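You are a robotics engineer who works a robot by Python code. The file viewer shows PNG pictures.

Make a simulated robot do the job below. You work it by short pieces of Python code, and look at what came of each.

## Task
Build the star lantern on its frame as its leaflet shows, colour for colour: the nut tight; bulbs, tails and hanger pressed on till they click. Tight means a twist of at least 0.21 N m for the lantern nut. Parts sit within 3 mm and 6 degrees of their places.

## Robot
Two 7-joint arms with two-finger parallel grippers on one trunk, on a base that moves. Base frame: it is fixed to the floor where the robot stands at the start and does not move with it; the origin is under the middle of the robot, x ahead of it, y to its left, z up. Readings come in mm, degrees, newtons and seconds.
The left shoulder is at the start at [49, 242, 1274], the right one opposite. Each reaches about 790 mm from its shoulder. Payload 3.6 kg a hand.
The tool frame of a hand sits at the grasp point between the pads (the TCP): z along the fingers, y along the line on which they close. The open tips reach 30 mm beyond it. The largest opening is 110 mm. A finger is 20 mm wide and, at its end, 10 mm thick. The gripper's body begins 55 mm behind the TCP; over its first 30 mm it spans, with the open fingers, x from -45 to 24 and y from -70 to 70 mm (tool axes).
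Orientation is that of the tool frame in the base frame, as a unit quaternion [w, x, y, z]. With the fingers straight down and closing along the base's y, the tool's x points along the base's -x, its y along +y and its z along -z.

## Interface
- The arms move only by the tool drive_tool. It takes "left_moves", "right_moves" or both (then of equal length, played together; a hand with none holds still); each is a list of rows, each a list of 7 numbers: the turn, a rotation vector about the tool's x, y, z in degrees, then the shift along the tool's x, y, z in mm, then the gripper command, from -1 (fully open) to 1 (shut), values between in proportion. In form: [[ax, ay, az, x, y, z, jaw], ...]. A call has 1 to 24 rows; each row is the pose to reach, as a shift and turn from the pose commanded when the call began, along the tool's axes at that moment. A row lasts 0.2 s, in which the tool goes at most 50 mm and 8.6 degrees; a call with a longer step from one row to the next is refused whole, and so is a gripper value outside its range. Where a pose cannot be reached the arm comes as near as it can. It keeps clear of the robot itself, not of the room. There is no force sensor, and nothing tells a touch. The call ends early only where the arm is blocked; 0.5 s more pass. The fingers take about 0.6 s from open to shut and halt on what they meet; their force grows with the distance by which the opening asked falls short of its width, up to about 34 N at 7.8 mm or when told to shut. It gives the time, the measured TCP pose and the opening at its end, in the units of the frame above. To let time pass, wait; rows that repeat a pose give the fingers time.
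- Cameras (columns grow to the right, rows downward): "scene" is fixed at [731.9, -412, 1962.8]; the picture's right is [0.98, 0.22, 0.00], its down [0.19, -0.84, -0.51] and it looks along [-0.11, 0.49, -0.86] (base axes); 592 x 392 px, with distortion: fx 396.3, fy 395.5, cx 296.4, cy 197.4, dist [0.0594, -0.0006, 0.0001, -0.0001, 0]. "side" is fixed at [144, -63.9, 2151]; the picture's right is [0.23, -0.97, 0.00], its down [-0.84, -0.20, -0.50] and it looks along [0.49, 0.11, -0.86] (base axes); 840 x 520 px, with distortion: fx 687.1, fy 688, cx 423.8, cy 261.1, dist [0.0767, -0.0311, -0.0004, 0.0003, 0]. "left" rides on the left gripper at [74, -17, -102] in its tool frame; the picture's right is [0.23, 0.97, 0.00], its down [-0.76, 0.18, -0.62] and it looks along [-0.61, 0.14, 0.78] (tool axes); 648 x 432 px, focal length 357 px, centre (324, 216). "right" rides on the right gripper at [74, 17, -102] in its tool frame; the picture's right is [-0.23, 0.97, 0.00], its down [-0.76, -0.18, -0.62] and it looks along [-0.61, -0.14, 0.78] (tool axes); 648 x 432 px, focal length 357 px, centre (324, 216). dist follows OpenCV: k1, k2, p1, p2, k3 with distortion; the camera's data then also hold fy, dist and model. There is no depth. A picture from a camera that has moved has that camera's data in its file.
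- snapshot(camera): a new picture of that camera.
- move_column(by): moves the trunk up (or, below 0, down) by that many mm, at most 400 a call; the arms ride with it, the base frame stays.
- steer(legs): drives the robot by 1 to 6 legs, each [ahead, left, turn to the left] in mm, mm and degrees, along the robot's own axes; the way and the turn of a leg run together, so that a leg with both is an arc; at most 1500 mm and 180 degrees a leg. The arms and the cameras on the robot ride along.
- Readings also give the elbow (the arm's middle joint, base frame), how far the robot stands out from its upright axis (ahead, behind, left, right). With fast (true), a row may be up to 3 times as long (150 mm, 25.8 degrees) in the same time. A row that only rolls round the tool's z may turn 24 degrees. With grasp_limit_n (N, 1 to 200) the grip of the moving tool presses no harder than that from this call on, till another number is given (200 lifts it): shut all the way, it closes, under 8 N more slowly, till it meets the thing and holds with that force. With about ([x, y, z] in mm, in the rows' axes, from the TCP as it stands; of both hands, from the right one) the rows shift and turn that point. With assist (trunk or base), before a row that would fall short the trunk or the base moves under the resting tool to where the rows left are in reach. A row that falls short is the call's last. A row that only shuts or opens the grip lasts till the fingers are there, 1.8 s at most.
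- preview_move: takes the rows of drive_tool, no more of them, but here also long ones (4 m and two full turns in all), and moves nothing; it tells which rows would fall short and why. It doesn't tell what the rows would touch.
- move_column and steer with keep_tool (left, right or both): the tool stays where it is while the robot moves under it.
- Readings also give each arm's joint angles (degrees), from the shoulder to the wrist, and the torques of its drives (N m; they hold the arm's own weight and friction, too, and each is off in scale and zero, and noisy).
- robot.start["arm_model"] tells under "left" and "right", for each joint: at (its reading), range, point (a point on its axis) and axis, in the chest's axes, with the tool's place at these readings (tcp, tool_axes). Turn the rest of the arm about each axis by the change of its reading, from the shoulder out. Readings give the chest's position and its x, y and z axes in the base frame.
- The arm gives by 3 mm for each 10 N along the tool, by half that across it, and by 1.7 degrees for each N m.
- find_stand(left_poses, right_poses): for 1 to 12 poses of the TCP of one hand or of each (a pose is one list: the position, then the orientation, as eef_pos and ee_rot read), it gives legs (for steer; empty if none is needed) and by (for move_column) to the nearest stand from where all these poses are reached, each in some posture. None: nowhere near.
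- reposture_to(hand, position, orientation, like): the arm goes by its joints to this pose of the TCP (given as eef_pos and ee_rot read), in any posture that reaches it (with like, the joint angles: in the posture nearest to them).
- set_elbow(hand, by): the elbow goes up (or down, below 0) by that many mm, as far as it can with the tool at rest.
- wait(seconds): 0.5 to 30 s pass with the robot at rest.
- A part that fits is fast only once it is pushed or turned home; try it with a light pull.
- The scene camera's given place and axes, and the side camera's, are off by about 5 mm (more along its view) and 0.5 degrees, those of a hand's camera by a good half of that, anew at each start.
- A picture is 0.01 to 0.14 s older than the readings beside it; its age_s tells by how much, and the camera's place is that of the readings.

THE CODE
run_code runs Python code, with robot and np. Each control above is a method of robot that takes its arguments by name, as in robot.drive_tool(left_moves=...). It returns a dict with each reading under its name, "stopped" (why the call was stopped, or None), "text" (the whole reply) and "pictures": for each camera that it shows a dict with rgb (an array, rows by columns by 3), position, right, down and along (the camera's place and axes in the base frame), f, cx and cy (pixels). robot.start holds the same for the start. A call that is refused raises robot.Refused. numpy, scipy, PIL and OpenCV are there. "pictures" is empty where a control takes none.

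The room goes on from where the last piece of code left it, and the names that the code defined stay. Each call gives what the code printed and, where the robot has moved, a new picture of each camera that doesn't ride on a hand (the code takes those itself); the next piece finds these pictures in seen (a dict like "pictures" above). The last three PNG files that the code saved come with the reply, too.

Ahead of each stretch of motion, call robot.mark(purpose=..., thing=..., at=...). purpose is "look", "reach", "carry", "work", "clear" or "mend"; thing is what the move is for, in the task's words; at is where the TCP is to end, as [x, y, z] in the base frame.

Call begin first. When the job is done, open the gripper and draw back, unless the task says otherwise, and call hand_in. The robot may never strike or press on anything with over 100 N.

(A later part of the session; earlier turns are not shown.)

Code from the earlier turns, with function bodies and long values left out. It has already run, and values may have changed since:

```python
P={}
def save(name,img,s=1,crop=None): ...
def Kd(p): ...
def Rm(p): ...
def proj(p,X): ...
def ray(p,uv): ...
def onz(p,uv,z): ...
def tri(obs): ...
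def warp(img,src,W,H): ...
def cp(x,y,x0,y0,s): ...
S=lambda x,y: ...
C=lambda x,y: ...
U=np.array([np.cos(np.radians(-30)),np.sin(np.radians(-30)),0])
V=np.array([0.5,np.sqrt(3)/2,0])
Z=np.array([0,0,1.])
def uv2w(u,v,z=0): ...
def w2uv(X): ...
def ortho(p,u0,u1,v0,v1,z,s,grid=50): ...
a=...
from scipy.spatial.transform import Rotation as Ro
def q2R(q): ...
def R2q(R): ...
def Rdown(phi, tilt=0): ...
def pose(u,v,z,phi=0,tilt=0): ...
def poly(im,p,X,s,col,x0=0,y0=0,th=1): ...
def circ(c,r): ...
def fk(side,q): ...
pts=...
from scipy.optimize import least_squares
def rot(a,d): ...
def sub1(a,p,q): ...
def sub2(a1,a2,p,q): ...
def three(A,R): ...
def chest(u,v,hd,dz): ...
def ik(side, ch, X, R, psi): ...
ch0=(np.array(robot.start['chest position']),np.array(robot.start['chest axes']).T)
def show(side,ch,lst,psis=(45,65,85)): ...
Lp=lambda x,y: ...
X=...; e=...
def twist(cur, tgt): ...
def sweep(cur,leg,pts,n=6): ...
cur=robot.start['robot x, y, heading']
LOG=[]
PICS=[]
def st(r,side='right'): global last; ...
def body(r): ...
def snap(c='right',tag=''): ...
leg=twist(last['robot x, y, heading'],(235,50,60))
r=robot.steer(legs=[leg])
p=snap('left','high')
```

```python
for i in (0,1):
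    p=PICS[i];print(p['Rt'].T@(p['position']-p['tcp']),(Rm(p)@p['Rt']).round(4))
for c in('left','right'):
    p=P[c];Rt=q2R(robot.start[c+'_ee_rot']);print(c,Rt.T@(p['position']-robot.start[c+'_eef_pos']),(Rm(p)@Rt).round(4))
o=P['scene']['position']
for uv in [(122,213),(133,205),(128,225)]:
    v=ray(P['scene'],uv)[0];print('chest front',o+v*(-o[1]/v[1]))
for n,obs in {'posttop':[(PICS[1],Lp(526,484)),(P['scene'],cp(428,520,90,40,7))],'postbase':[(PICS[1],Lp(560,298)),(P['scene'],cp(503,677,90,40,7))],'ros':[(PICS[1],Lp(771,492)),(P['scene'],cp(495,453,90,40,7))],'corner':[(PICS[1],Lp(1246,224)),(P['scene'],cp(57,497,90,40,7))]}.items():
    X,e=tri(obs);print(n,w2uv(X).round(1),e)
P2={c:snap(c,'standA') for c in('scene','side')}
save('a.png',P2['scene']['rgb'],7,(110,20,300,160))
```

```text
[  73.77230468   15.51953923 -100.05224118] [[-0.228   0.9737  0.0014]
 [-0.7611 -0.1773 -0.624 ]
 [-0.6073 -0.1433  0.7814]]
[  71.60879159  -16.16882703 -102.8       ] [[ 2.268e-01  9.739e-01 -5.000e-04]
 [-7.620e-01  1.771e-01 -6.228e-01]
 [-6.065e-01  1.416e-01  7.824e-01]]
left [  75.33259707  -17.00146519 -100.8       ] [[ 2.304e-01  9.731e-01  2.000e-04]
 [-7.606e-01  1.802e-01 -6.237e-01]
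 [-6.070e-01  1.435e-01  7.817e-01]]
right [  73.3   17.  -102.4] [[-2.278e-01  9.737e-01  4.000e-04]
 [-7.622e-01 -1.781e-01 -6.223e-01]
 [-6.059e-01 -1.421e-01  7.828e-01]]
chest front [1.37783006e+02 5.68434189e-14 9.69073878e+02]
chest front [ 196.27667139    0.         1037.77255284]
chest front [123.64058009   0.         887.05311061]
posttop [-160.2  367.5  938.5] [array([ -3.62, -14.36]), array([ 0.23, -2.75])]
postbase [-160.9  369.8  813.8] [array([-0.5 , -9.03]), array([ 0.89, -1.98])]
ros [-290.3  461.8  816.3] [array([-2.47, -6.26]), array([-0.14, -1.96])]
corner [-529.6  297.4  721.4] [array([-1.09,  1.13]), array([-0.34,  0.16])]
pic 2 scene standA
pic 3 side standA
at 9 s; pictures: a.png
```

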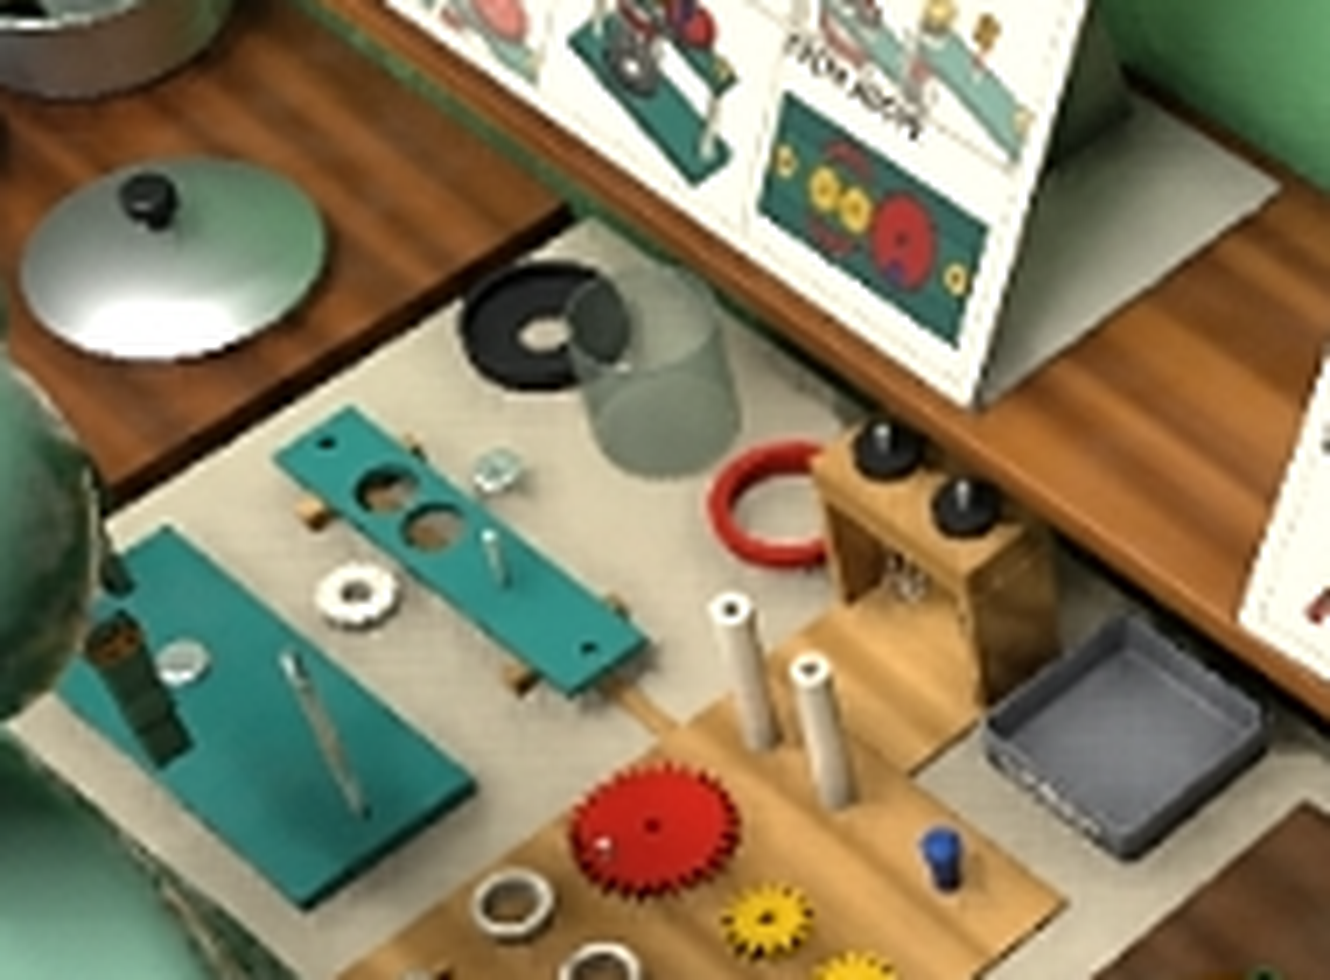

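```python
r=robot.move_column(by=-120);st(r);st(r,'left');body(r)
p=snap('right','hover red');save('r.png',p['rgb'],2)
print(p['Rt'].T@(p['position']-p['tcp']))
p=snap('left','low');save('l.png',p['rgb'],2)
print(p['Rt'].T@(p['position']-p['tcp']))
```

```text
right t 10.5 stop None tcp [601.4 368.9 922. ] phi 0.26 zax [-0.2   0.11] w 109.7 q [22.0, 94.1, -24.1, 138.0, 111.9, -94.0, 75.5] elb [ 791.  155. 1173.]
left t 10.5 stop None tcp [-182.8  289.2  887.3] phi 0.0 zax [0. 0.] w 109.7 q [-57.5, 61.8, 55.1, 142.5, 106.6, -108.5, 62.2] elb [-292.   22. 1092.]
base [234.1  47.5] 60.1 chest [ 237.9  111.9 1156.4] [0.087 0.152 0.984] [-269.0, 495.0] [372.0, 295.0, 601.0, 622.0]
pic 4 right hover red
[ 74.26925806  15.38145772 -99.99669027]
pic 5 left low
[  74.24708127  -16.99914476 -102.        ]
at 10 s; pictures: scene, side, r.png, l.png
```

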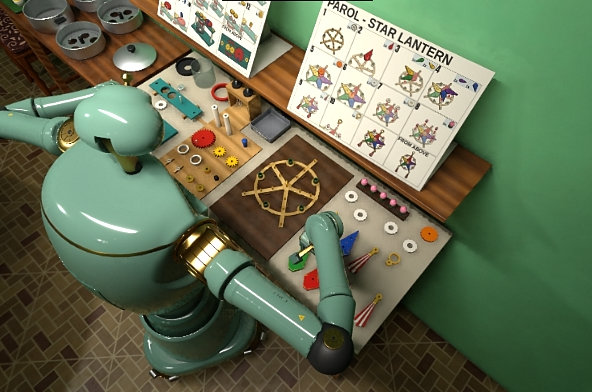

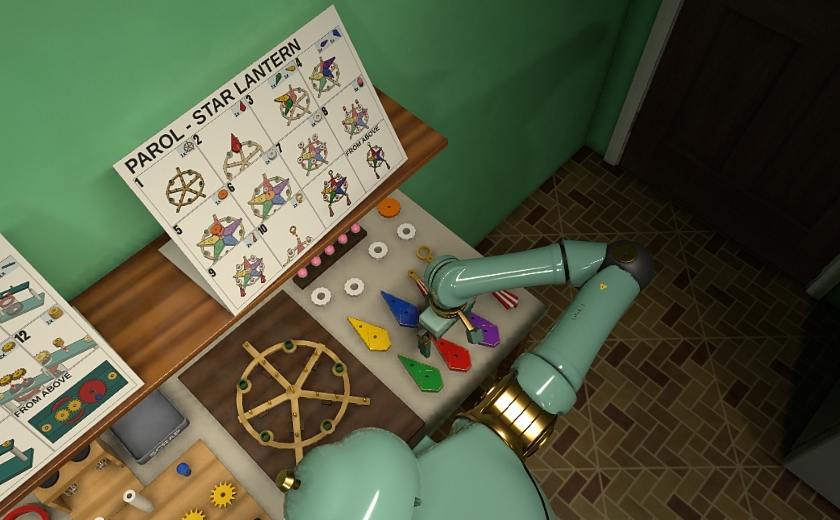

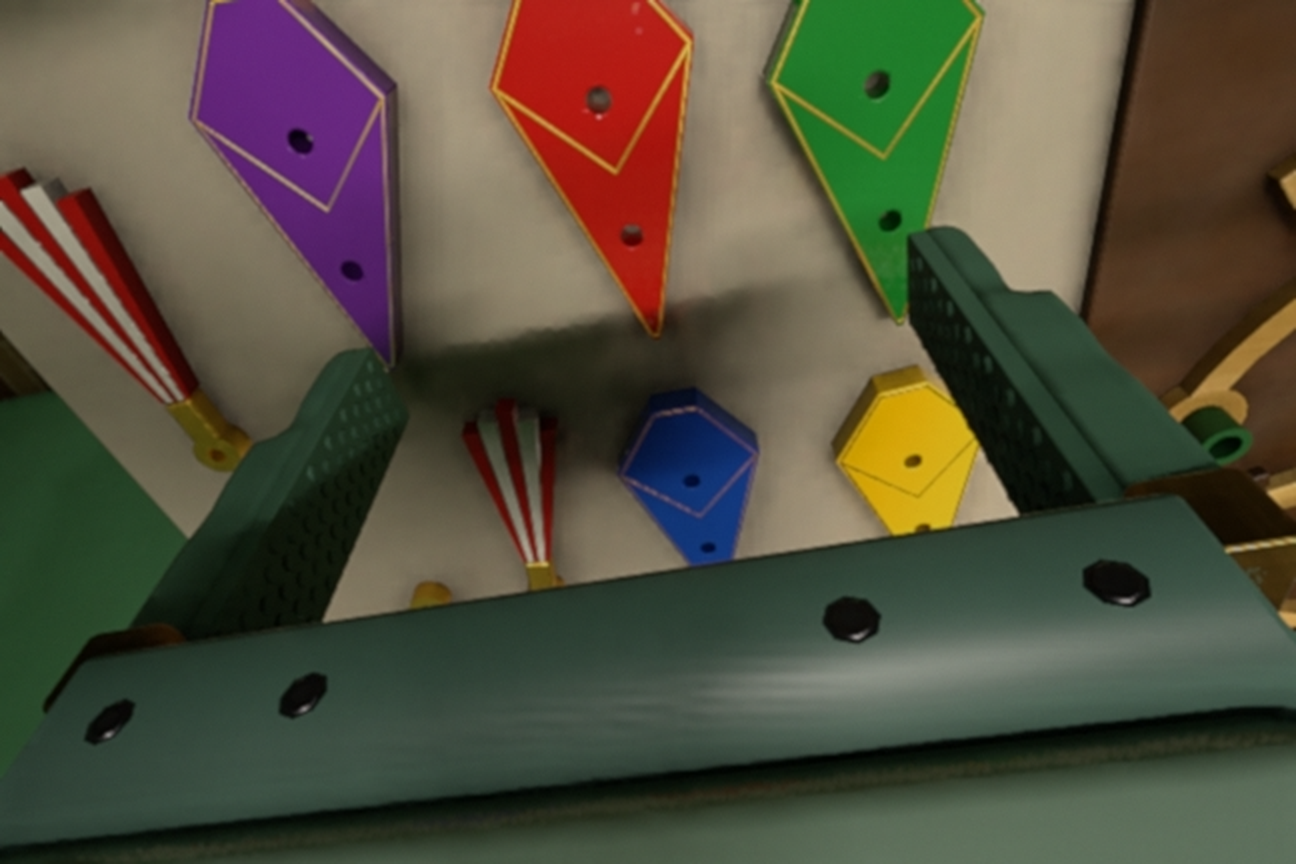

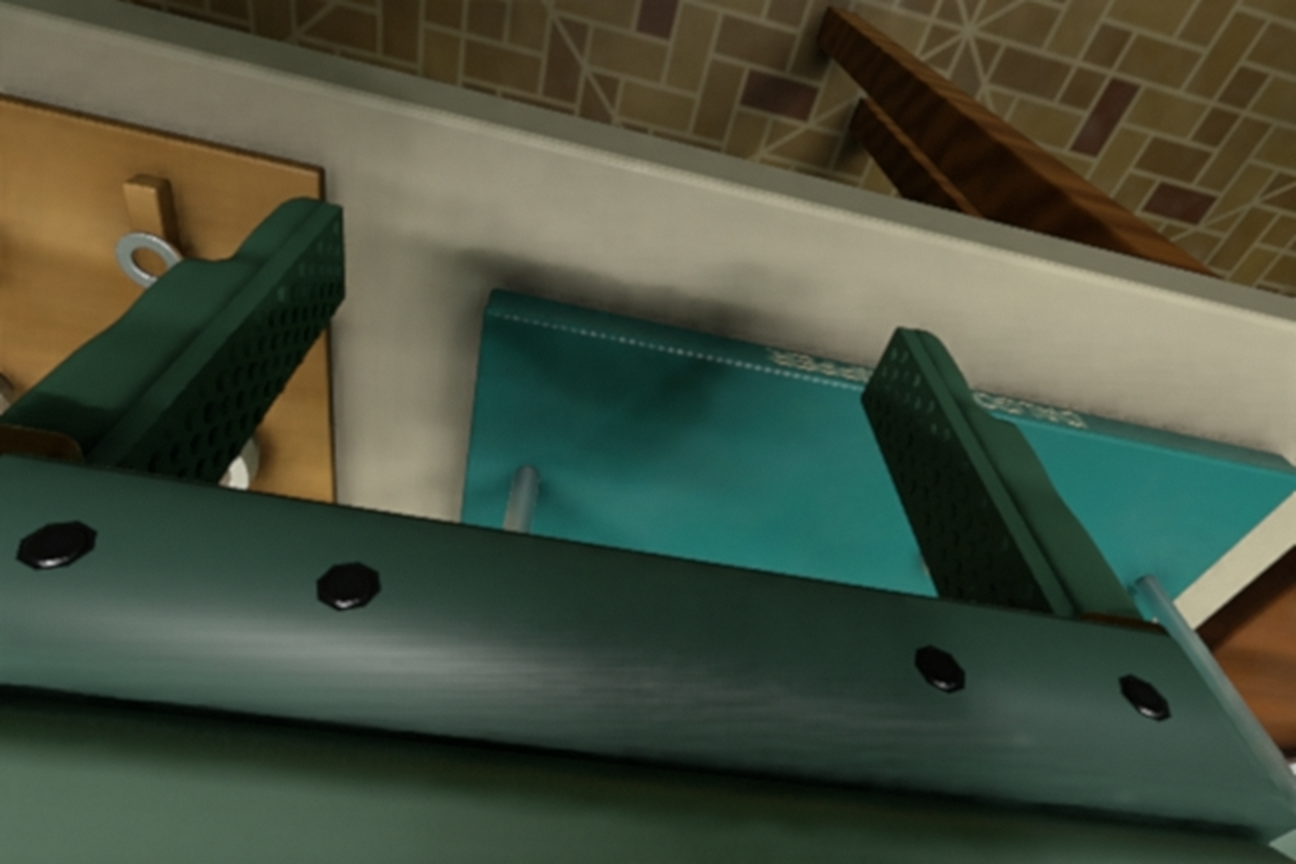

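```python
from scipy.ndimage import map_coordinates, gaussian_filter1d
def samp(img,xy):
    return np.stack([map_coordinates(img[...,c].astype(np.float32),[xy[...,1],xy[...,0]],order=3,mode='nearest') for c in range(3)],-1)
def prep(p):
    if 'spl' not in p:
        from scipy.ndimage import spline_filter
        p['spl']=[spline_filter(p['rgb'][...,c].astype(np.float64),3) for c in range(3)]
    return p['spl']
def sampp(p,xy):
    return np.stack([map_coordinates(s,[xy[...,1],xy[...,0]],order=3,mode='nearest',prefilter=False) for s in prep(p)],-1)
def edges(p,q,n,rng=2.5,col=None,ridge=False):
    s=np.arange(-rng-1,rng+1.001,0.1)
    xy=q[:,None,:]+s[None,:,None]*n[:,None,:]
    I=sampp(p,xy)
    if ridge:
        g=-gaussian_filter1d(I@np.array(col,float),6,axis=1,order=2)*100
    else:
        G=gaussian_filter1d(I,5,axis=1,order=1)*10
        g=np.linalg.norm(G,axis=2) if col is None else G@np.array(col,float)
    g=g[:,10:-10];s=s[10:-10]
    i=np.argmax(g*np.exp(-0.5*(s/(rng*1.2))**2),1)
    for _ in range(8):
        a=np.arange(len(i));ip=np.minimum(i+1,len(s)-1);im=np.maximum(i-1,0)
        i=np.where(g[a,ip]>g[a,i],ip,np.where(g[a,im]>g[a,i],im,i))
    H,W=p['rgb'].shape[:2]
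    ok=(i>0)&(i<len(s)-1)&(q[:,0]>2)&(q[:,0]<W-3)&(q[:,1]>2)&(q[:,1]<H-3)
    return q+s[i][:,None]*n,g[np.arange(len(i)),i]*ok
def fitcircle(p,c,r,rng=2.0,arc=None,col=None,fixr=False,it=3,N=48):
    c=np.array(c,float);a=np.linspace(0,2*np.pi,N,endpoint=False) if arc is None else np.radians(np.linspace(arc[0],arc[1],N))
    d=np.outer(np.cos(a),U)+np.outer(np.sin(a),V);tn=np.cross(Z,d)
    for k in range(it):
        X=c+r*d;q=proj(p,X);tq=proj(p,X+0.01*tn)-q;n=np.stack([-tq[:,1],tq[:,0]],1);n/=np.linalg.norm(n,axis=1,keepdims=True)
        n*=np.sign(np.sum(n*(proj(p,X+0.01*d)-q),1))[:,None]
        e,g=edges(p,q,n,rng if k==0 else min(rng,1.3),col);ok=g>max(2,0.15*np.median(g))
        if ok.sum()<6: return c,r,9.9
        f=lambda x:np.sum((proj(p,c+[x[0],x[1],0]+(r+(0 if fixr else x[2]))*d)-e)*n,1)[ok]
        s=least_squares(f,np.zeros(3),loss='soft_l1',f_scale=0.2);c=c+[s.x[0],s.x[1],0];r=r+(0 if fixr else s.x[2])
    return c,r,float(np.sqrt(np.mean(s.fun**2)))
OBS={}
def hole(i,name,uv,z,r,**k):
    p=PICS[i];c,rr,e=fitcircle(p,onz(p,uv,z)[0],r,**k);OBS[(i,name)]=proj(p,c)[0];print(i,name,w2uv(c).round(2),round(rr,2),round(e,2))
for n,uv in {'p1':(407,50),'p2':(435,149),'r1':(612,20),'r2':(634,122),'g1':(800,10),'g2':(815,110),'b1':(680,327),'b2':(692,388),'y1':(846,310),'y2':(856,371),'t2':(326,303),'t1':(566,438)}.items(): hole(0,n,Lp(*uv),805,3.3)
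for n,uv in {'w1':(875,512),'w2':(768,489),'w3':(620,545),'w4':(502,552)}.items(): hole(0,n,Lp(*uv),805,8.5)
for n,uv in {'p1':(300,141),'p2':(351,270),'r1':(599,100),'r2':(631,235),'g1':(877,84),'g2':(890,220),'b1':(692,481),'b2':(708,548),'y1':(913,461),'t2':(217,456)}.items(): hole(4,n,Lp(*uv),805,3.3)
for n in ['p1','p2','r1','r2','g2','b1','b2','y1','t2']:
    X,e=tri([(PICS[i],OBS[(i,n)]) for i in(0,4)]);print(n,w2uv(X).round(1),e)
pt=dict(position=np.array([74,17,-102.]),right=[-0.228,0.9737,0],down=[-0.762,-0.178,-0.623],along=[-0.6065,-0.142,0.782],f=357.4,cx=324,cy=216)
print((proj(pt,[[10,-54.85,30],[-10,-54.85,30],[10,54.85,30],[-10,54.85,30],[10,-64.85,30],[10,64.85,30]])+.5)*2)
save('a.png',PICS[4]['rgb'],10,(120,160,220,260));save('b.png',PICS[4]['rgb'],10,(440,100,540,200))
save('c.png',ortho(PICS[4],480,820,290,540,805,4.5,grid=10))
```

```text
0 p1 [697.51 335.01 805.  ] 3.33 0.2
0 p2 [702.18 375.48 805.  ] 3.34 0.31
0 r1 [610.78 343.59 805.  ] 3.38 0.14
0 r2 [611.18 384.27 805.  ] 3.29 0.09
0 g1 [534.7  357.02 805.  ] 3.35 0.26
0 g2 [531.93 397.47 805.  ] 3.36 0.13
0 b1 [612.28 491.24 805.  ] 3.22 0.3
0 b2 [612.76 531.72 805.  ] 3.17 0.07
0 y1 [524.75 500.43 805.  ] 3.11 0.06
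0 y2 [520.8  540.88 805.  ] 3.04 0.04
0 t2 [791.7  435.95 805.  ] 2.98 0.13
0 t1 [694.64 551.46 805.  ] 2.84 0.09
0 w1 [513.8  657.13 805.  ] 8.57 0.08
0 w2 [580.44 620.44 805.  ] 8.62 0.08
0 w3 [685.22 649.52 805.  ] 8.63 0.08
0 w4 [767.01 637.35 805.  ] 8.53 0.08
4 p1 [699.38 334.   805.  ] 3.41 0.35
4 p2 [704.15 374.89 805.  ] 3.46 0.08
4 r1 [611.42 342.82 805.  ] 3.57 0.14
4 r2 [611.87 383.9  805.  ] 3.55 0.19
4 g1 [534.36 356.42 805.  ] 3.55 0.15
4 g2 [531.53 397.62 805.  ] 3.42 0.29
4 b1 [613.14 492.07 805.  ] 3.35 0.08
4 b2 [613.53 533.25 805.  ] 3.18 0.06
4 y1 [524.5  501.85 805.  ] 3.3 0.07
4 t2 [793.67 435.44 805.  ] 2.81 0.36
p1 [695.5 333.5 812. ] [array([-0.72, -0.9 ]), array([1.15, 1.21])]
p2 [700.8 373.6 810.3] [array([-0.79, -0.61]), array([1.17, 0.77])]
r1 [611.5 344.  800.4] [array([-0.54, -0.12]), array([0.78, 0.17])]
r2 [611.6 384.5 803.8] [array([-0.43, -0.01]), array([0.6 , 0.01])]
g2 [532.1 396.9 806.6] [array([ 0.13, -0.11]), array([-0.2 ,  0.14])]
b1 [612.4 489.6 807.8] [array([-0.35,  0.03]), array([ 0.46, -0.04])]
b2 [612.7 528.9 809. ] [array([-0.27,  0.03]), array([ 0.35, -0.03])]
y1 [525.5 498.1 808.9] [array([-0.08,  0.04]), array([ 0.11, -0.04])]
t2 [790.2 434.  808.1] [array([-0.7 , -0.44]), array([0.99, 0.5 ])]
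[[389.12845804 335.92497393]
 [428.11281682 409.31934187]
 [918.03646778 222.67569128]
 [917.99178513 312.98350029]
 [346.24700671 345.10670972]
 [972.3091805  211.05486938]]
at 10 s; pictures: a.png, b.png, c.png
```

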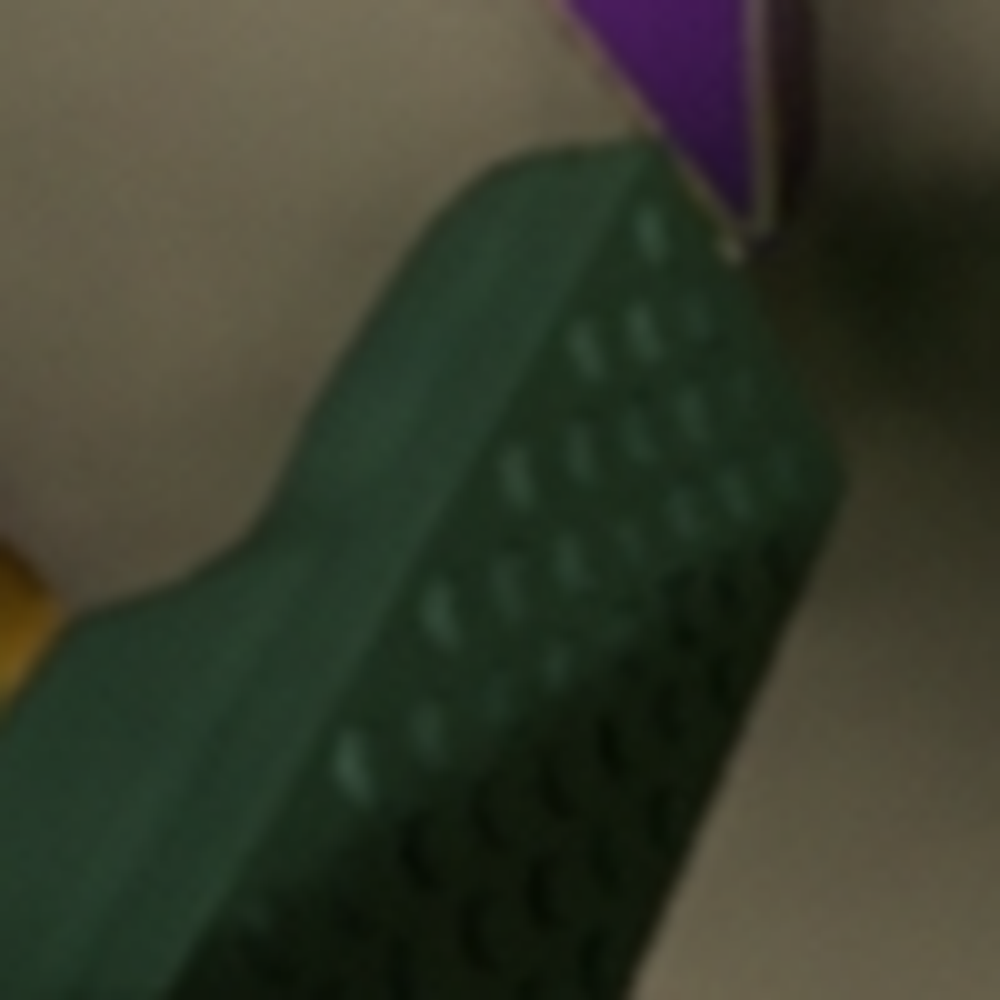

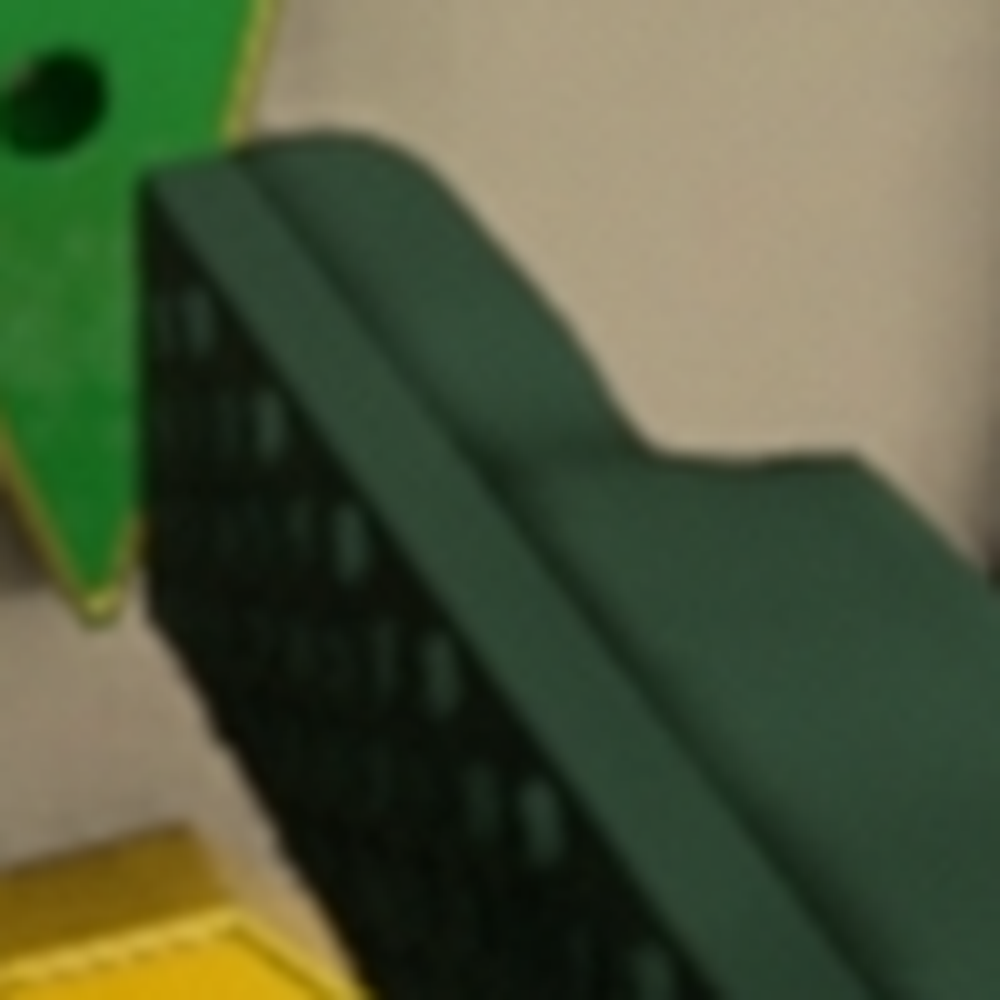

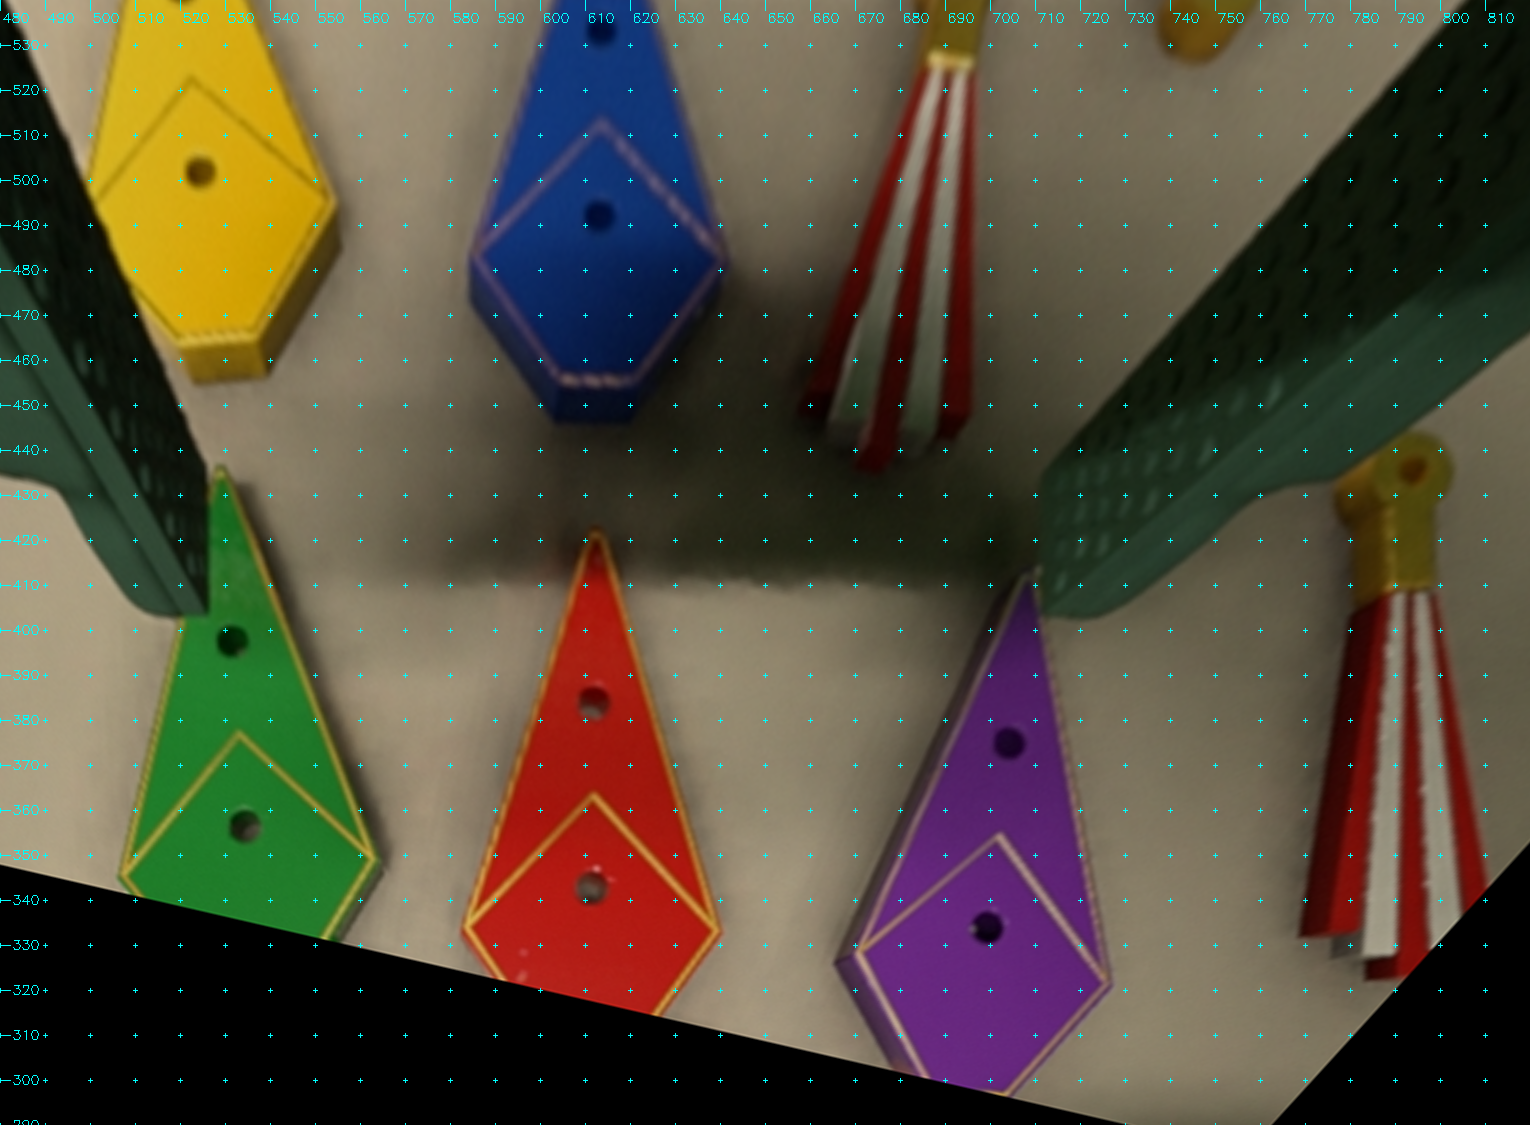

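```python
from scipy.sparse import lil_matrix
PICS.append(dict(P['side'],cam='side',tag='start'));ISIDE=len(PICS)-1
PICS.append(dict(P['scene'],cam='scene',tag='start'));ISCENE=len(PICS)-1
for k,(a,b) in pts.items():
    OBS[(ISIDE,k)]=np.array(S(*a));OBS[(ISCENE,k)]=np.array(C(*b))
for i in(ISIDE,ISCENE):
    for n in ['w1','w2','w3','w4']: hole(i,n,OBS[(i,n)],805,8.5)
    for n in ['p1','p2','r1','r2','g1','g2','b1','b2','y1','y2']: hole(i,n,OBS[(i,n)],805,3.3,fixr=True,rng=1.0)
hole(0,'s2',Lp(1068,287),820,5,rng=2)
OBS[(0,'pinR')]=np.array(Lp(1122,88));del OBS[(0,'g1')]
NOM={'right':(np.array([74.25,17,-102.]),None),'left':(np.array([74.25,-17,-102.]),None)}
Rl=Rm(PICS[5])@PICS[5]['Rt'];print(Rl.round(4))
def lookR(pos,at):
    a=np.array(at,float)-pos;a/=np.linalg.norm(a);r=np.cross(a,[0,0,-1.]);r/=np.linalg.norm(r);return np.array([r,np.cross(a,r),a])
a=np.array([-0.6067,0.1415,0.7822]);a/=np.linalg.norm(a);rr=np.array([a[1],-a[0],0]);rr/=np.linalg.norm(rr)
RL=np.array([rr,np.cross(a,rr),a]);a2=a*[1,-1,1];r2=np.array([a2[1],-a2[0],0]);r2/=np.linalg.norm(r2);RR=np.array([r2,np.cross(a2,r2),a2])
print(RL.round(4),RR.round(4))
NOM={'right':(np.array([74.25,17,-102.]),RR),'left':(np.array([74.25,-17,-102.]),RL)}
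save('a.png',PICS[5]['rgb'],10,(100,80,200,180));save('b.png',PICS[5]['rgb'],10,(410,140,510,240))
save('c.png',PICS[0]['rgb'],7,(490,10,648,240))
```

```text
Traceback (most recent call last):
  File "code15", line 5, in <module>
    for k,(a,b) in pts.items():
                   ^^^^^^^^^
AttributeError: 'numpy.ndarray' object has no attribute 'items'. Did you mean: 'item'?
at 10 s; pictures: none, as the robot has not moved
```

```python
PT0={'orange':((876,107),(1376,682)),'w1':((604,464),(908,456)),'w2':((736,426),(961,567)),'w3':((832,279),(1146,646)),'w4':((944,203),(1259,752)),
'hang_e':((1041,316),(1132,854)),'t1':((967,371),(1053,778)),'t2':((1233,382),(1074,1058)),
'y1':((821,627),(746,650)),'y2':((762,586),(788,597)),'b1':((945,531),(859,759)),'b2':((893,485),(908,709)),
'g1':((1028,786),(586,843)),'g2':((968,740),(631,785)),'r1':((1144,705),(678,954)),'r2':((1088,655),(730,896)),'p1':((1262,603),(798,1079)),'p2':((1211,552),(856,1026)),
'board1':((1020,970),(409,842)),'board2':((451,438),(925,335)),'board3':((32,790),(578,87)),'tablecorner':((1513,514),(947,1397)),
'bulb1':((530,371),(985,371)),'bulb2':((585,325),(1042,411)),'bulb3':((638,280),(1100,453)),'bulb4':((690,235),(1159,494)),'bulb5':((741,191),(1220,537)),
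's1':((476,657),(694,364)),'s2':((677,749),(609,528)),'s3':((629,980),(395,507)),'s4':((380,1026),(364,331)),'s5':((293,817),(543,250))}
for k,(a,b) in PT0.items():
    OBS[(ISIDE,k)]=np.array(S(*a));OBS[(ISCENE,k)]=np.array(C(*b))
for i in(ISIDE,ISCENE):
    for n in ['w1','w2','w3','w4']: hole(i,n,OBS[(i,n)],805,8.5)
    for n in ['p1','p2','r1','r2','g1','g2','b1','b2','y1','y2']: hole(i,n,OBS[(i,n)],805,3.3,fixr=True,rng=1.0)
del OBS[(0,'g1')]
Rl=Rm(PICS[5])@PICS[5]['Rt'];print(Rl.round(4))
a=np.array([-0.6067,0.1415,0.7822]);a/=np.linalg.norm(a);rr=np.array([a[1],-a[0],0]);rr/=np.linalg.norm(rr)
RL=np.array([rr,np.cross(a,rr),a]);a2=a*[1,-1,1];r2=np.array([a2[1],-a2[0],0]);r2/=np.linalg.norm(r2);RR=np.array([r2,np.cross(a2,r2),a2])
print(RL.round(4),RR.round(4))
NOM={'right':(np.array([74.25,17,-102.]),RR),'left':(np.array([74.25,-17,-102.]),RL)}
save('a.png',PICS[5]['rgb'],10,(100,80,200,180));save('b.png',PICS[5]['rgb'],10,(410,140,510,240))
save('c.png',PICS[0]['rgb'],7,(490,10,648,240))
```

```text
6 w1 [507.71 657.42 805.  ] 8.78 0.11
6 w2 [573.87 621.38 805.  ] 8.74 0.1
6 w3 [677.15 650.38 805.  ] 8.79 0.12
6 w4 [757.9  638.32 805.  ] 8.81 0.08
6 p1 [691.36 339.34 805.  ] 3.3 0.27
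6 p2 [695.49 379.02 805.  ] 3.3 0.15
6 r1 [605.95 346.75 805.  ] 3.3 0.35
6 r2 [606.15 387.62 805.  ] 3.3 0.2
6 g1 [530.59 360.2  805.  ] 3.3 0.21
6 g2 [528.09 400.48 805.  ] 3.3 0.19
6 b1 [607.16 492.69 805.  ] 3.3 0.39
6 b2 [607.25 532.69 805.  ] 3.3 0.15
6 y1 [520.59 501.79 805.  ] 3.3 0.07
6 y2 [516.14 541.59 805.  ] 3.3 0.06
7 w1 [512.1  638.79 805.  ] 8.58 0.07
7 w2 [578.03 602.85 805.  ] 8.55 0.07
7 w3 [680.31 632.52 805.  ] 8.56 0.08
7 w4 [760.28 621.02 805.  ] 8.67 0.08
7 p1 [693.41 325.25 805.  ] 3.3 0.2
7 p2 [697.74 364.4  805.  ] 3.3 0.09
7 r1 [608.59 332.88 805.  ] 3.3 0.15
7 r2 [608.15 372.98 805.  ] 3.3 0.22
7 g1 [534.74 345.03 805.  ] 3.3 0.07
7 g2 [530.21 384.5  805.  ] 3.3 0.15
7 b1 [608.74 476.43 805.  ] 3.3 0.12
7 b2 [608.74 516.84 805.  ] 3.3 0.26
7 y1 [523.98 484.76 805.  ] 3.3 0.1
7 y2 [519.89 524.26 805.  ] 3.3 0.08
[[ 2.278e-01  9.737e-01  1.000e-04]
 [-7.625e-01  1.785e-01 -6.219e-01]
 [-6.056e-01  1.416e-01  7.831e-01]]
[[ 0.2271  0.9739  0.    ]
 [-0.7618  0.1777 -0.623 ]
 [-0.6067  0.1415  0.7822]] [[-0.2271  0.9739  0.    ]
 [-0.7618 -0.1777 -0.623 ]
 [-0.6067 -0.1415  0.7822]]
at 10 s; pictures: a.png, b.png, c.png
```

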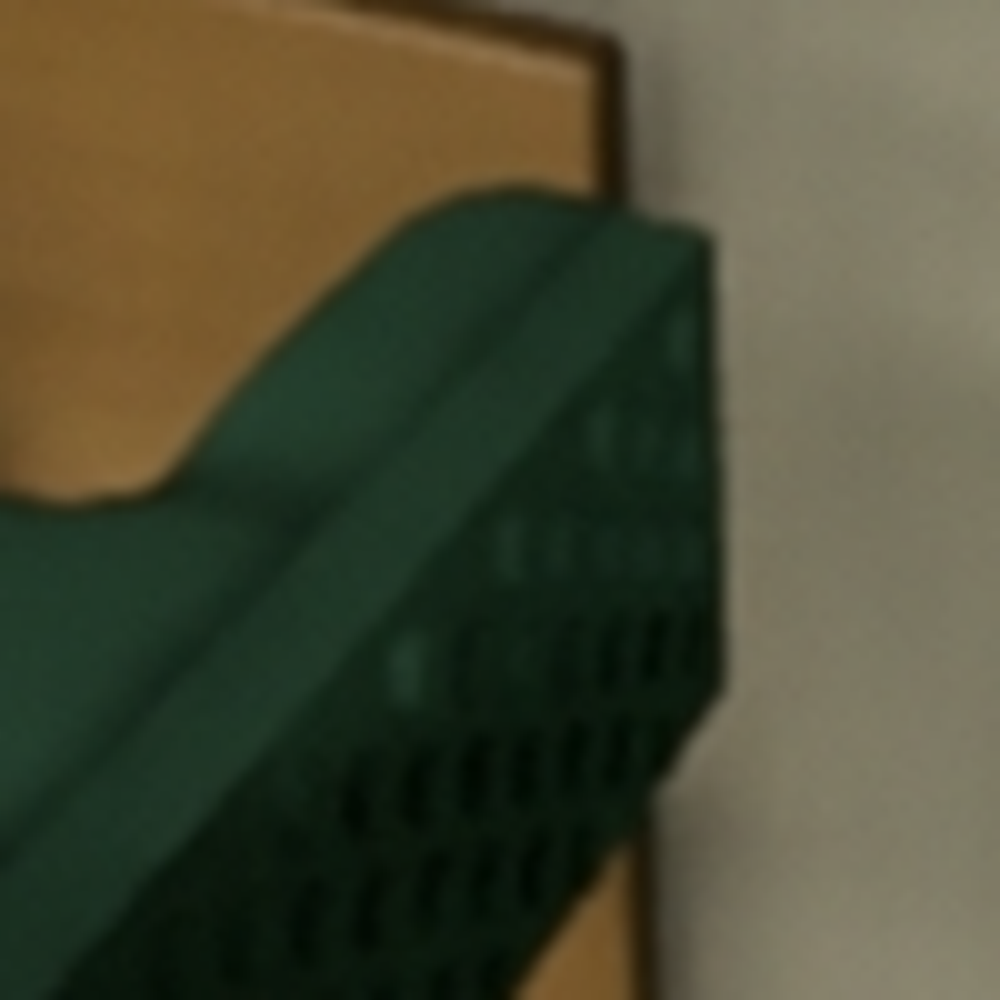

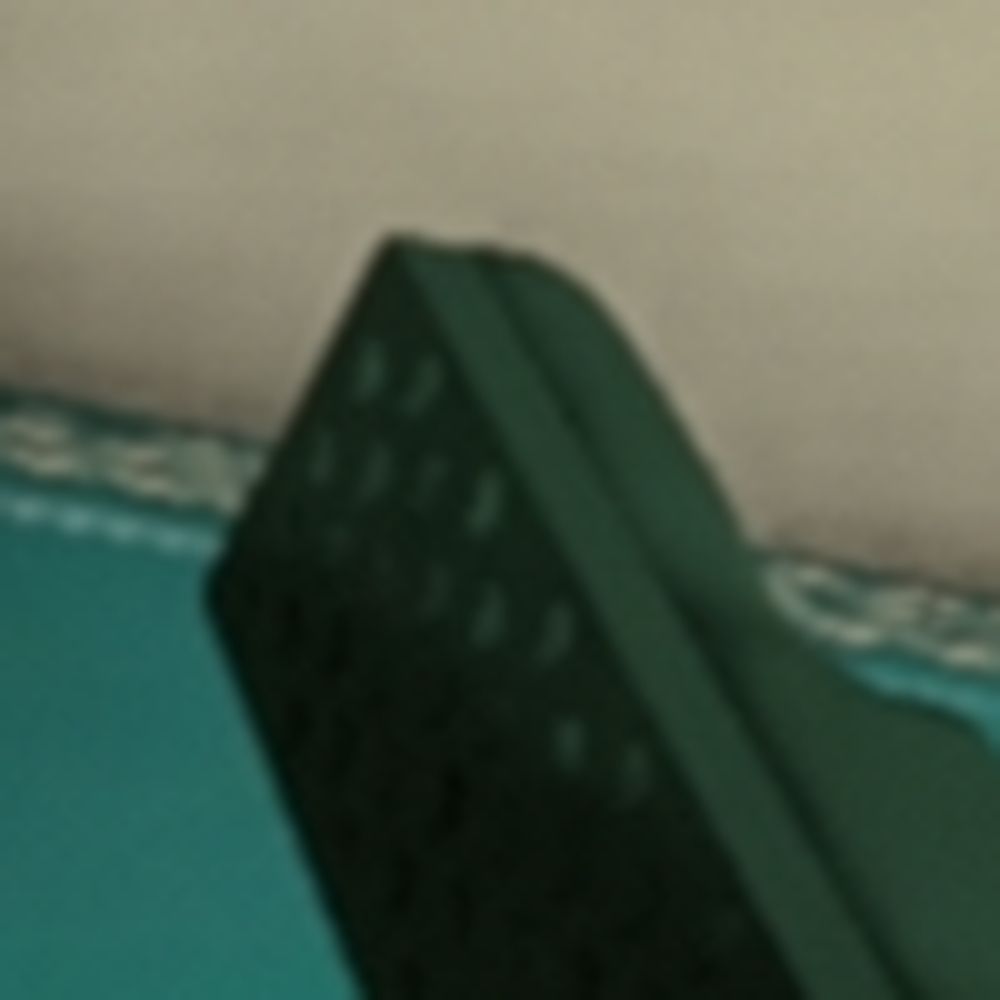

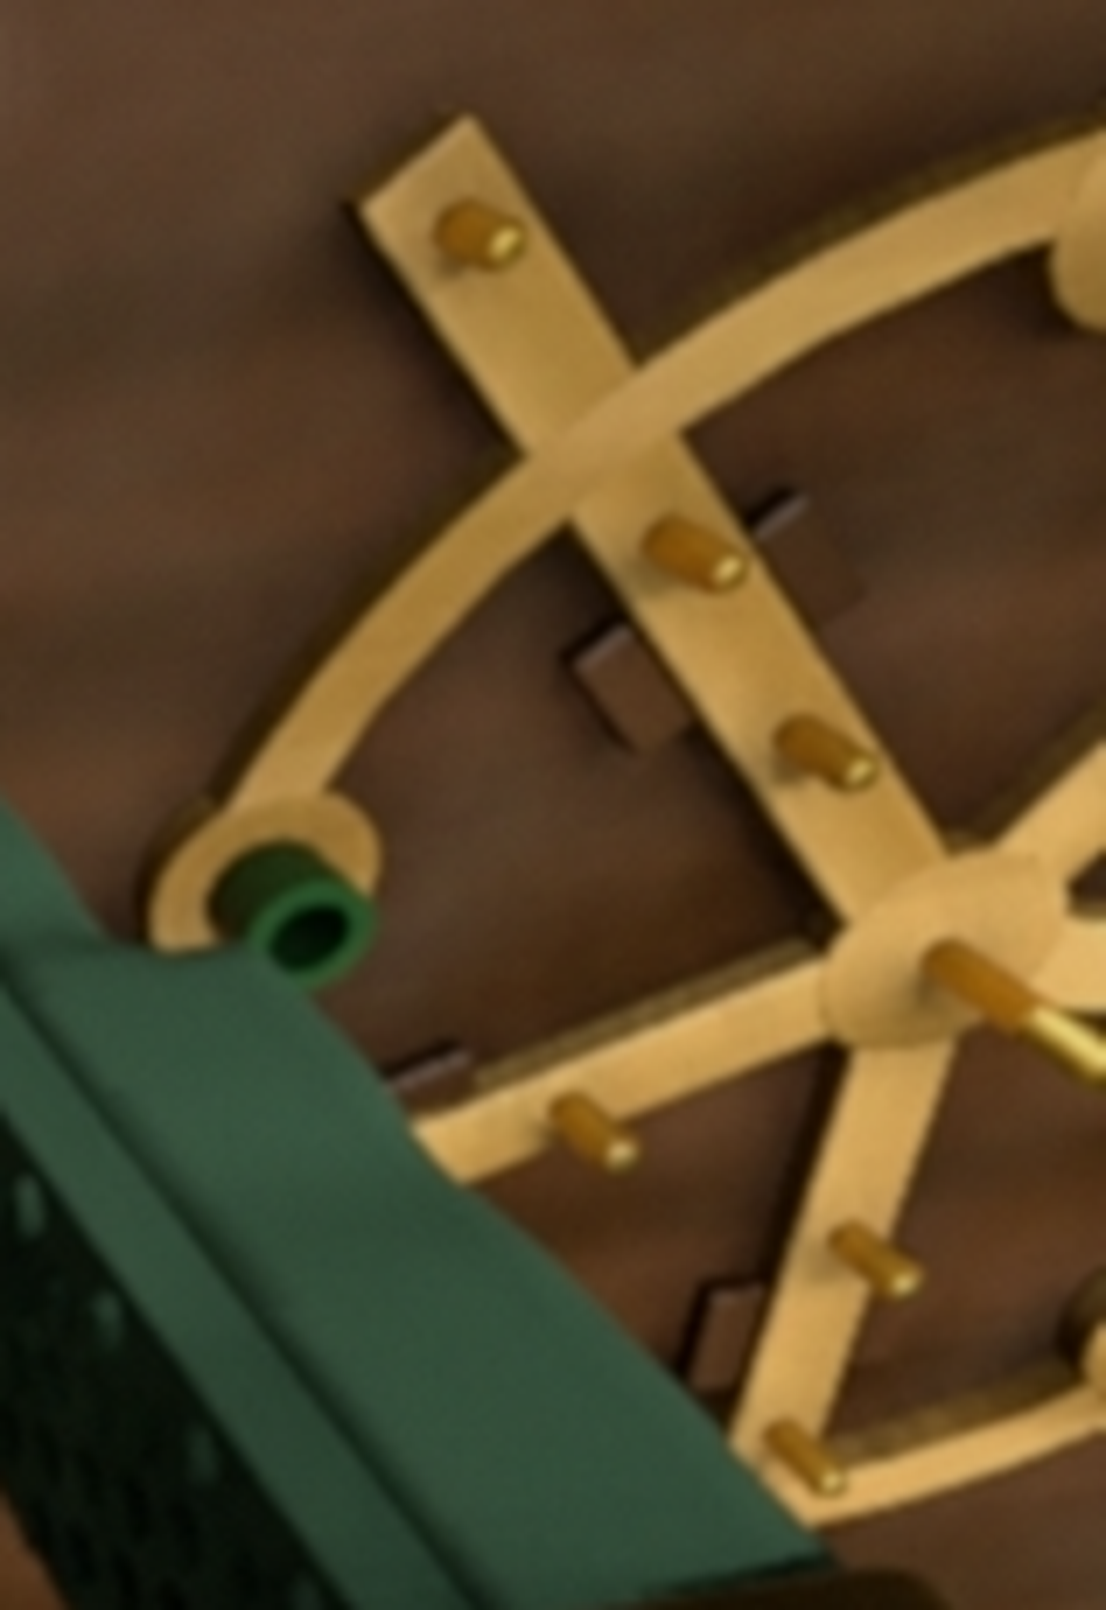

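```python
FING=[('right',[1,-54.85],(185.0,173.3)),('right',[-1,-54.85],(204.0,207.5)),('right',[1,54.85],(453.7,117.1)),('right',[-1,54.85],(454.7,161.0)),
('left',[1,-54.85],(170.7,102.9)),('left',[-1,-54.85],(172.1,148.5)),('left',[1,54.85],(448.7,162.5)),('left',[-1,54.85],(429.7,198.8))]
def rv(x): return Ro.from_rotvec(np.radians(x)).as_matrix()
def mk(p,pos,R):
    q={k:p[k] for k in('f','cx','cy','fy','dist','rgb','spl') if k in p};q.update(position=pos,right=R[0],down=R[1],along=R[2]);return q
def toolread(p):
    m,Rn=NOM[p['cam']];Rt=Rn.T@Rm(p);Rt=Rt.T
    x=p['position']-Rt@m
    if 'tcp' in p:
        x=(x+p['tcp'])/2;Rt=Ro.from_matrix([Rt,p['Rt']]).mean().as_matrix()
    return x,Rt
CAL={c:np.zeros(6) for c in('left','right','side','scene')};DP={};XW={};PAD=[10.,30.]
def mount(c,cal=None):
    cal=CAL[c] if cal is None else cal
    m,Rn=NOM[c];return m+cal[:3],Rn@rv(cal[3:]).T
def toolpose(i,dp=None):
    p=PICS[i]
    if 'read' not in p: p['read']=toolread(p)
    x,Rt=p['read'];dp=DP.get(i,np.zeros(6)) if dp is None else dp
    return x+dp[:3],rv(dp[3:])@Rt
def cam(i,cal=None,dp=None):
    p=PICS[i];c=p['cam'];cal=CAL[c] if cal is None else cal
    if c in('side','scene'): return mk(p,p['position']+cal[:3],Rm(p)@rv(cal[3:]).T)
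    x,Rt=toolpose(i,dp);m,R=mount(c,cal);return mk(p,x+Rt@m,R@Rt.T)
def camtool(i,cal=None):
    p=PICS[i];m,R=mount(p['cam'],cal);return mk(p,m,R)
GROUP={**{n:'panel' for n in['p1','p2','r1','r2','g1','g2','b1','b2','y1','y2']},**{n:'ros' for n in['w1','w2','w3','w4','w5']},**{f's{k}':'sock' for k in range(1,6)},**{f'board{k}':'board' for k in range(1,5)},**{f'bulb{k}':'bulb' for k in range(1,6)},'t1':'tail','t2':'tail'}
SIG={}
PICS.append(dict(P['left'],cam='left',tag='start',tcp=np.array(robot.start['left_eef_pos']),Rt=q2R(robot.start['left_ee_rot'])));IL0=len(PICS)-1
PICS.append(dict(P['right'],cam='right',tag='start',tcp=np.array(robot.start['right_eef_pos']),Rt=q2R(robot.start['right_ee_rot'])));IR0=len(PICS)-1
OBS[(IR0,'g1')]=np.array(Lp(1203,397));OBS[(IR0,'g2')]=np.array(Lp(1271,412));OBS[(IL0,'s4')]=np.array(Lp(358,466));OBS[(0,'s2')]=np.array(cp(308,932,490,10,7))
for n,o in {'gear1':{IL0:Lp(460,272),ISIDE:cp(212,1259,170,180,4),ISCENE:C(191,247)},'gear2':{IL0:Lp(555,162),ISCENE:C(117,187)},'yb':{IL0:Lp(317,66),ISCENE:C(41,293)},
 'w5':{1:Lp(771,492),ISCENE:cp(495,453,90,40,7)},'post':{1:Lp(526,484),ISCENE:cp(428,520,90,40,7)},'rg':{1:Lp(307,418),ISCENE:cp(792,686,90,40,7)},
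 'tealc':{1:Lp(540,161),5:Lp(486,312),ISCENE:cp(440,762,90,40,7)},'woodc':{1:Lp(429,64),5:Lp(319,174),ISCENE:cp(467,848,90,40,7)},'tealc2':{1:Lp(1118,301),ISCENE:cp(133,494,90,40,7)},'wash':{1:Lp(316,125),5:Lp(150,260),ISCENE:cp(550,840,90,40,7)},
 'sp1':{IL0:Lp(806,346),ISCENE:cp(950,527,90,40,7)},'sp2':{IL0:Lp(967,217),ISCENE:cp(872,467,90,40,7)}}.items():
    for i,uv in o.items(): OBS[(i,n)]=np.array(uv);SIG[(i,n)]=0.6
EXTRA=[]
def BA(verbose=True):
    names=sorted({n for i,n in OBS if sum(1 for j,m in OBS if m==n)>=2});pics=sorted({i for i,n in OBS if n in names})
    hp=[i for i in pics if PICS[i]['cam'] in('left','right')];cs=['left','right','side','scene']
    for n in names:
        if n not in XW: XW[n]=tri([(cam(i),OBS[(i,m)]) for i,m in OBS if m==n])[0]
    x0=np.concatenate([np.concatenate([CAL[c] for c in cs]),PAD,np.concatenate([DP.get(i,np.zeros(6)) for i in hp]),np.concatenate([XW[n] for n in names])])
    byp={i:[n for n in names if (i,n) in OBS] for i in pics};ni={n:k for k,n in enumerate(names)}
    gs={}
    for n in names:
        if n in GROUP: gs.setdefault(GROUP[n],[]).append(ni[n])
    def f(x,det=False):
        cal={c:x[6*k:6*k+6] for k,c in enumerate(cs)};pad=x[24:26];dp={i:x[26+6*k:32+6*k] for k,i in enumerate(hp)};X=x[26+6*len(hp):].reshape(-1,3);r=[];D={}
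        for i in pics:
            e=proj(cam(i,cal[PICS[i]['cam']],dp.get(i)),X[[ni[n] for n in byp[i]]])-np.array([OBS[(i,n)] for n in byp[i]]);D[i]=e
            r.append((e/np.array([SIG.get((i,n),0.3) for n in byp[i]])[:,None]).ravel())
        for c in cs: r.append(cal[c]/(np.array([2.5]*3+[0.3]*3) if c in('left','right') else np.array([6.]*3+[0.5]*3)))
        for i in hp: r.append(dp[i]/np.array([0.7]*3+[0.1]*3))
        for g,ix in gs.items(): r.append((X[ix,2]-X[ix,2].mean())/0.1)
        fe=[]
        for c,(sx,y),uv in FING:
            m,R=mount(c,cal[c]);e=proj(mk(PICS[0],m,R),[sx*pad[0],y,pad[1]])[0]-uv;fe.append(e);r.append(e/0.4)
        r.append((pad-[10,30])/[0.5,0.5])
        if det: return cal,pad,dp,X,D,fe
        return np.concatenate(r)
    s=least_squares(f,x0,loss='soft_l1',f_scale=2.0)
    cal,pad,dp,X,D,fe=f(s.x,True);CAL.update(cal);PAD[:]=pad;DP.update(dp);XW.update({n:X[ni[n]] for n in names})
    cov=np.linalg.inv(s.jac.T@s.jac);sd=np.sqrt(np.diag(cov))
    if verbose:
        for k,c in enumerate(cs): print(c,cal[c].round(2),'sd',sd[6*k:6*k+6].round(2))
        print('pad',pad.round(2),'fing',np.round(fe,1).tolist())
        for i in pics: print(i,PICS[i]['cam'],'rms',np.sqrt(np.mean(D[i]**2)).round(2),dp[i].round(2) if i in dp else '',[(n,e.round(1).tolist()) for n,e in zip(byp[i],D[i]) if np.abs(e).max()>1])
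        print({n:w2uv(XW[n]).round(1).tolist() for n in names})
BA()
```

```text
left [-4.22  4.75  4.22 -0.27 -0.1  -0.09] sd [0.49 0.67 0.6  0.21 0.21 0.12]
right [-0.73  2.5   3.75  0.02  0.02 -0.24] sd [0.38 0.41 0.59 0.13 0.15 0.09]
side [ 1.28 -0.83 -1.55 -0.13  0.02 -0.1 ] sd [3.97 4.45 3.23 0.17 0.17 0.1 ]
scene [ 7.3   1.94  8.02  0.24  0.28 -0.24] sd [3.51 3.5  3.85 0.19 0.15 0.09]
pad [ 9.46 29.78] fing [[-0.1, -0.2], [0.2, 0.7], [0.3, 0.2], [-0.6, -0.5], [-0.0, -0.0], [0.1, -0.1], [-0.1, -0.0], [0.0, 0.2]]
0 right rms 0.1 [-0.09 -0.71 -0.09 -0.05  0.01 -0.05] []
1 left rms 0.25 [ 0.19 -0.47 -0.24 -0.02  0.   -0.02] []
4 right rms 0.05 [-0.18  0.22 -0.33  0.02 -0.   -0.01] []
5 left rms 0.25 [-0.39  0.12 -0.05 -0.   -0.    0.03] []
6 side rms 0.13  []
7 scene rms 0.21  []
8 left rms 0.04 [ 0.25  0.27  0.25  0.01 -0.03  0.03] []
9 right rms 0.18 [ 0.11  0.49  0.38  0.05 -0.03  0.03] []
{'b1': [607.9, 486.6, 809.0], 'b2': [608.1, 526.4, 809.0], 'board1': [461.7, 294.4, 803.3], 'board2': [464.6, 726.4, 803.3], 'board3': [186.5, 727.6, 803.3], 'bulb1': [514.5, 710.8, 833.4], 'bulb2': [554.7, 710.6, 833.4], 'bulb3': [594.6, 710.4, 833.4], 'bulb4': [634.5, 710.7, 833.4], 'bulb5': [674.6, 710.9, 833.4], 'g1': [532.3, 354.9, 809.0], 'g2': [529.4, 394.8, 809.0], 'gear1': [104.6, 475.4, 812.5], 'gear2': [37.6, 476.1, 813.9], 'hang_e': [743.9, 541.9, 804.3], 'orange': [782.4, 710.9, 803.6], 'p1': [692.0, 334.0, 809.0], 'p2': [696.4, 373.6, 809.0], 'post': [-168.8, 378.2, 937.8], 'r1': [606.9, 342.1, 809.0], 'r2': [607.2, 382.0, 809.0], 'rg': [-53.0, 476.1, 813.5], 's1': [384.6, 608.7, 824.3], 's2': [420.0, 496.5, 824.3], 's3': [323.5, 425.9, 824.3], 's4': [227.0, 497.0, 824.3], 's5': [265.3, 610.0, 824.3], 'sp1': [-1.2, 561.1, 904.9], 'sp2': [-60.7, 561.2, 904.6], 't1':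 [688.9, 547.4, 806.8], 't2': [785.0, 434.1, 806.8], 'tablecorner': [834.8, 272.4, 790.3], 'tealc': [-150.9, 321.0, 814.5], 'tealc2': [-401.8, 317.9, 829.6], 'w1': [510.3, 651.7, 806.1], 'w2': [576.2, 615.7, 806.2], 'w3': [679.5, 644.7, 806.2], 'w4': [760.1, 632.7, 806.2], 'w5': [-304.6, 478.4, 806.2], 'wash': [-65.1, 326.6, 813.2], 'woodc': [-104.2, 298.7, 801.4], 'y1': [522.1, 495.5, 809.0], 'y2': [518.1, 535.1, 809.0], 'yb': [67.4, 391.2, 820.2]}
at 10 s; pictures: none, as the robot has not moved
```

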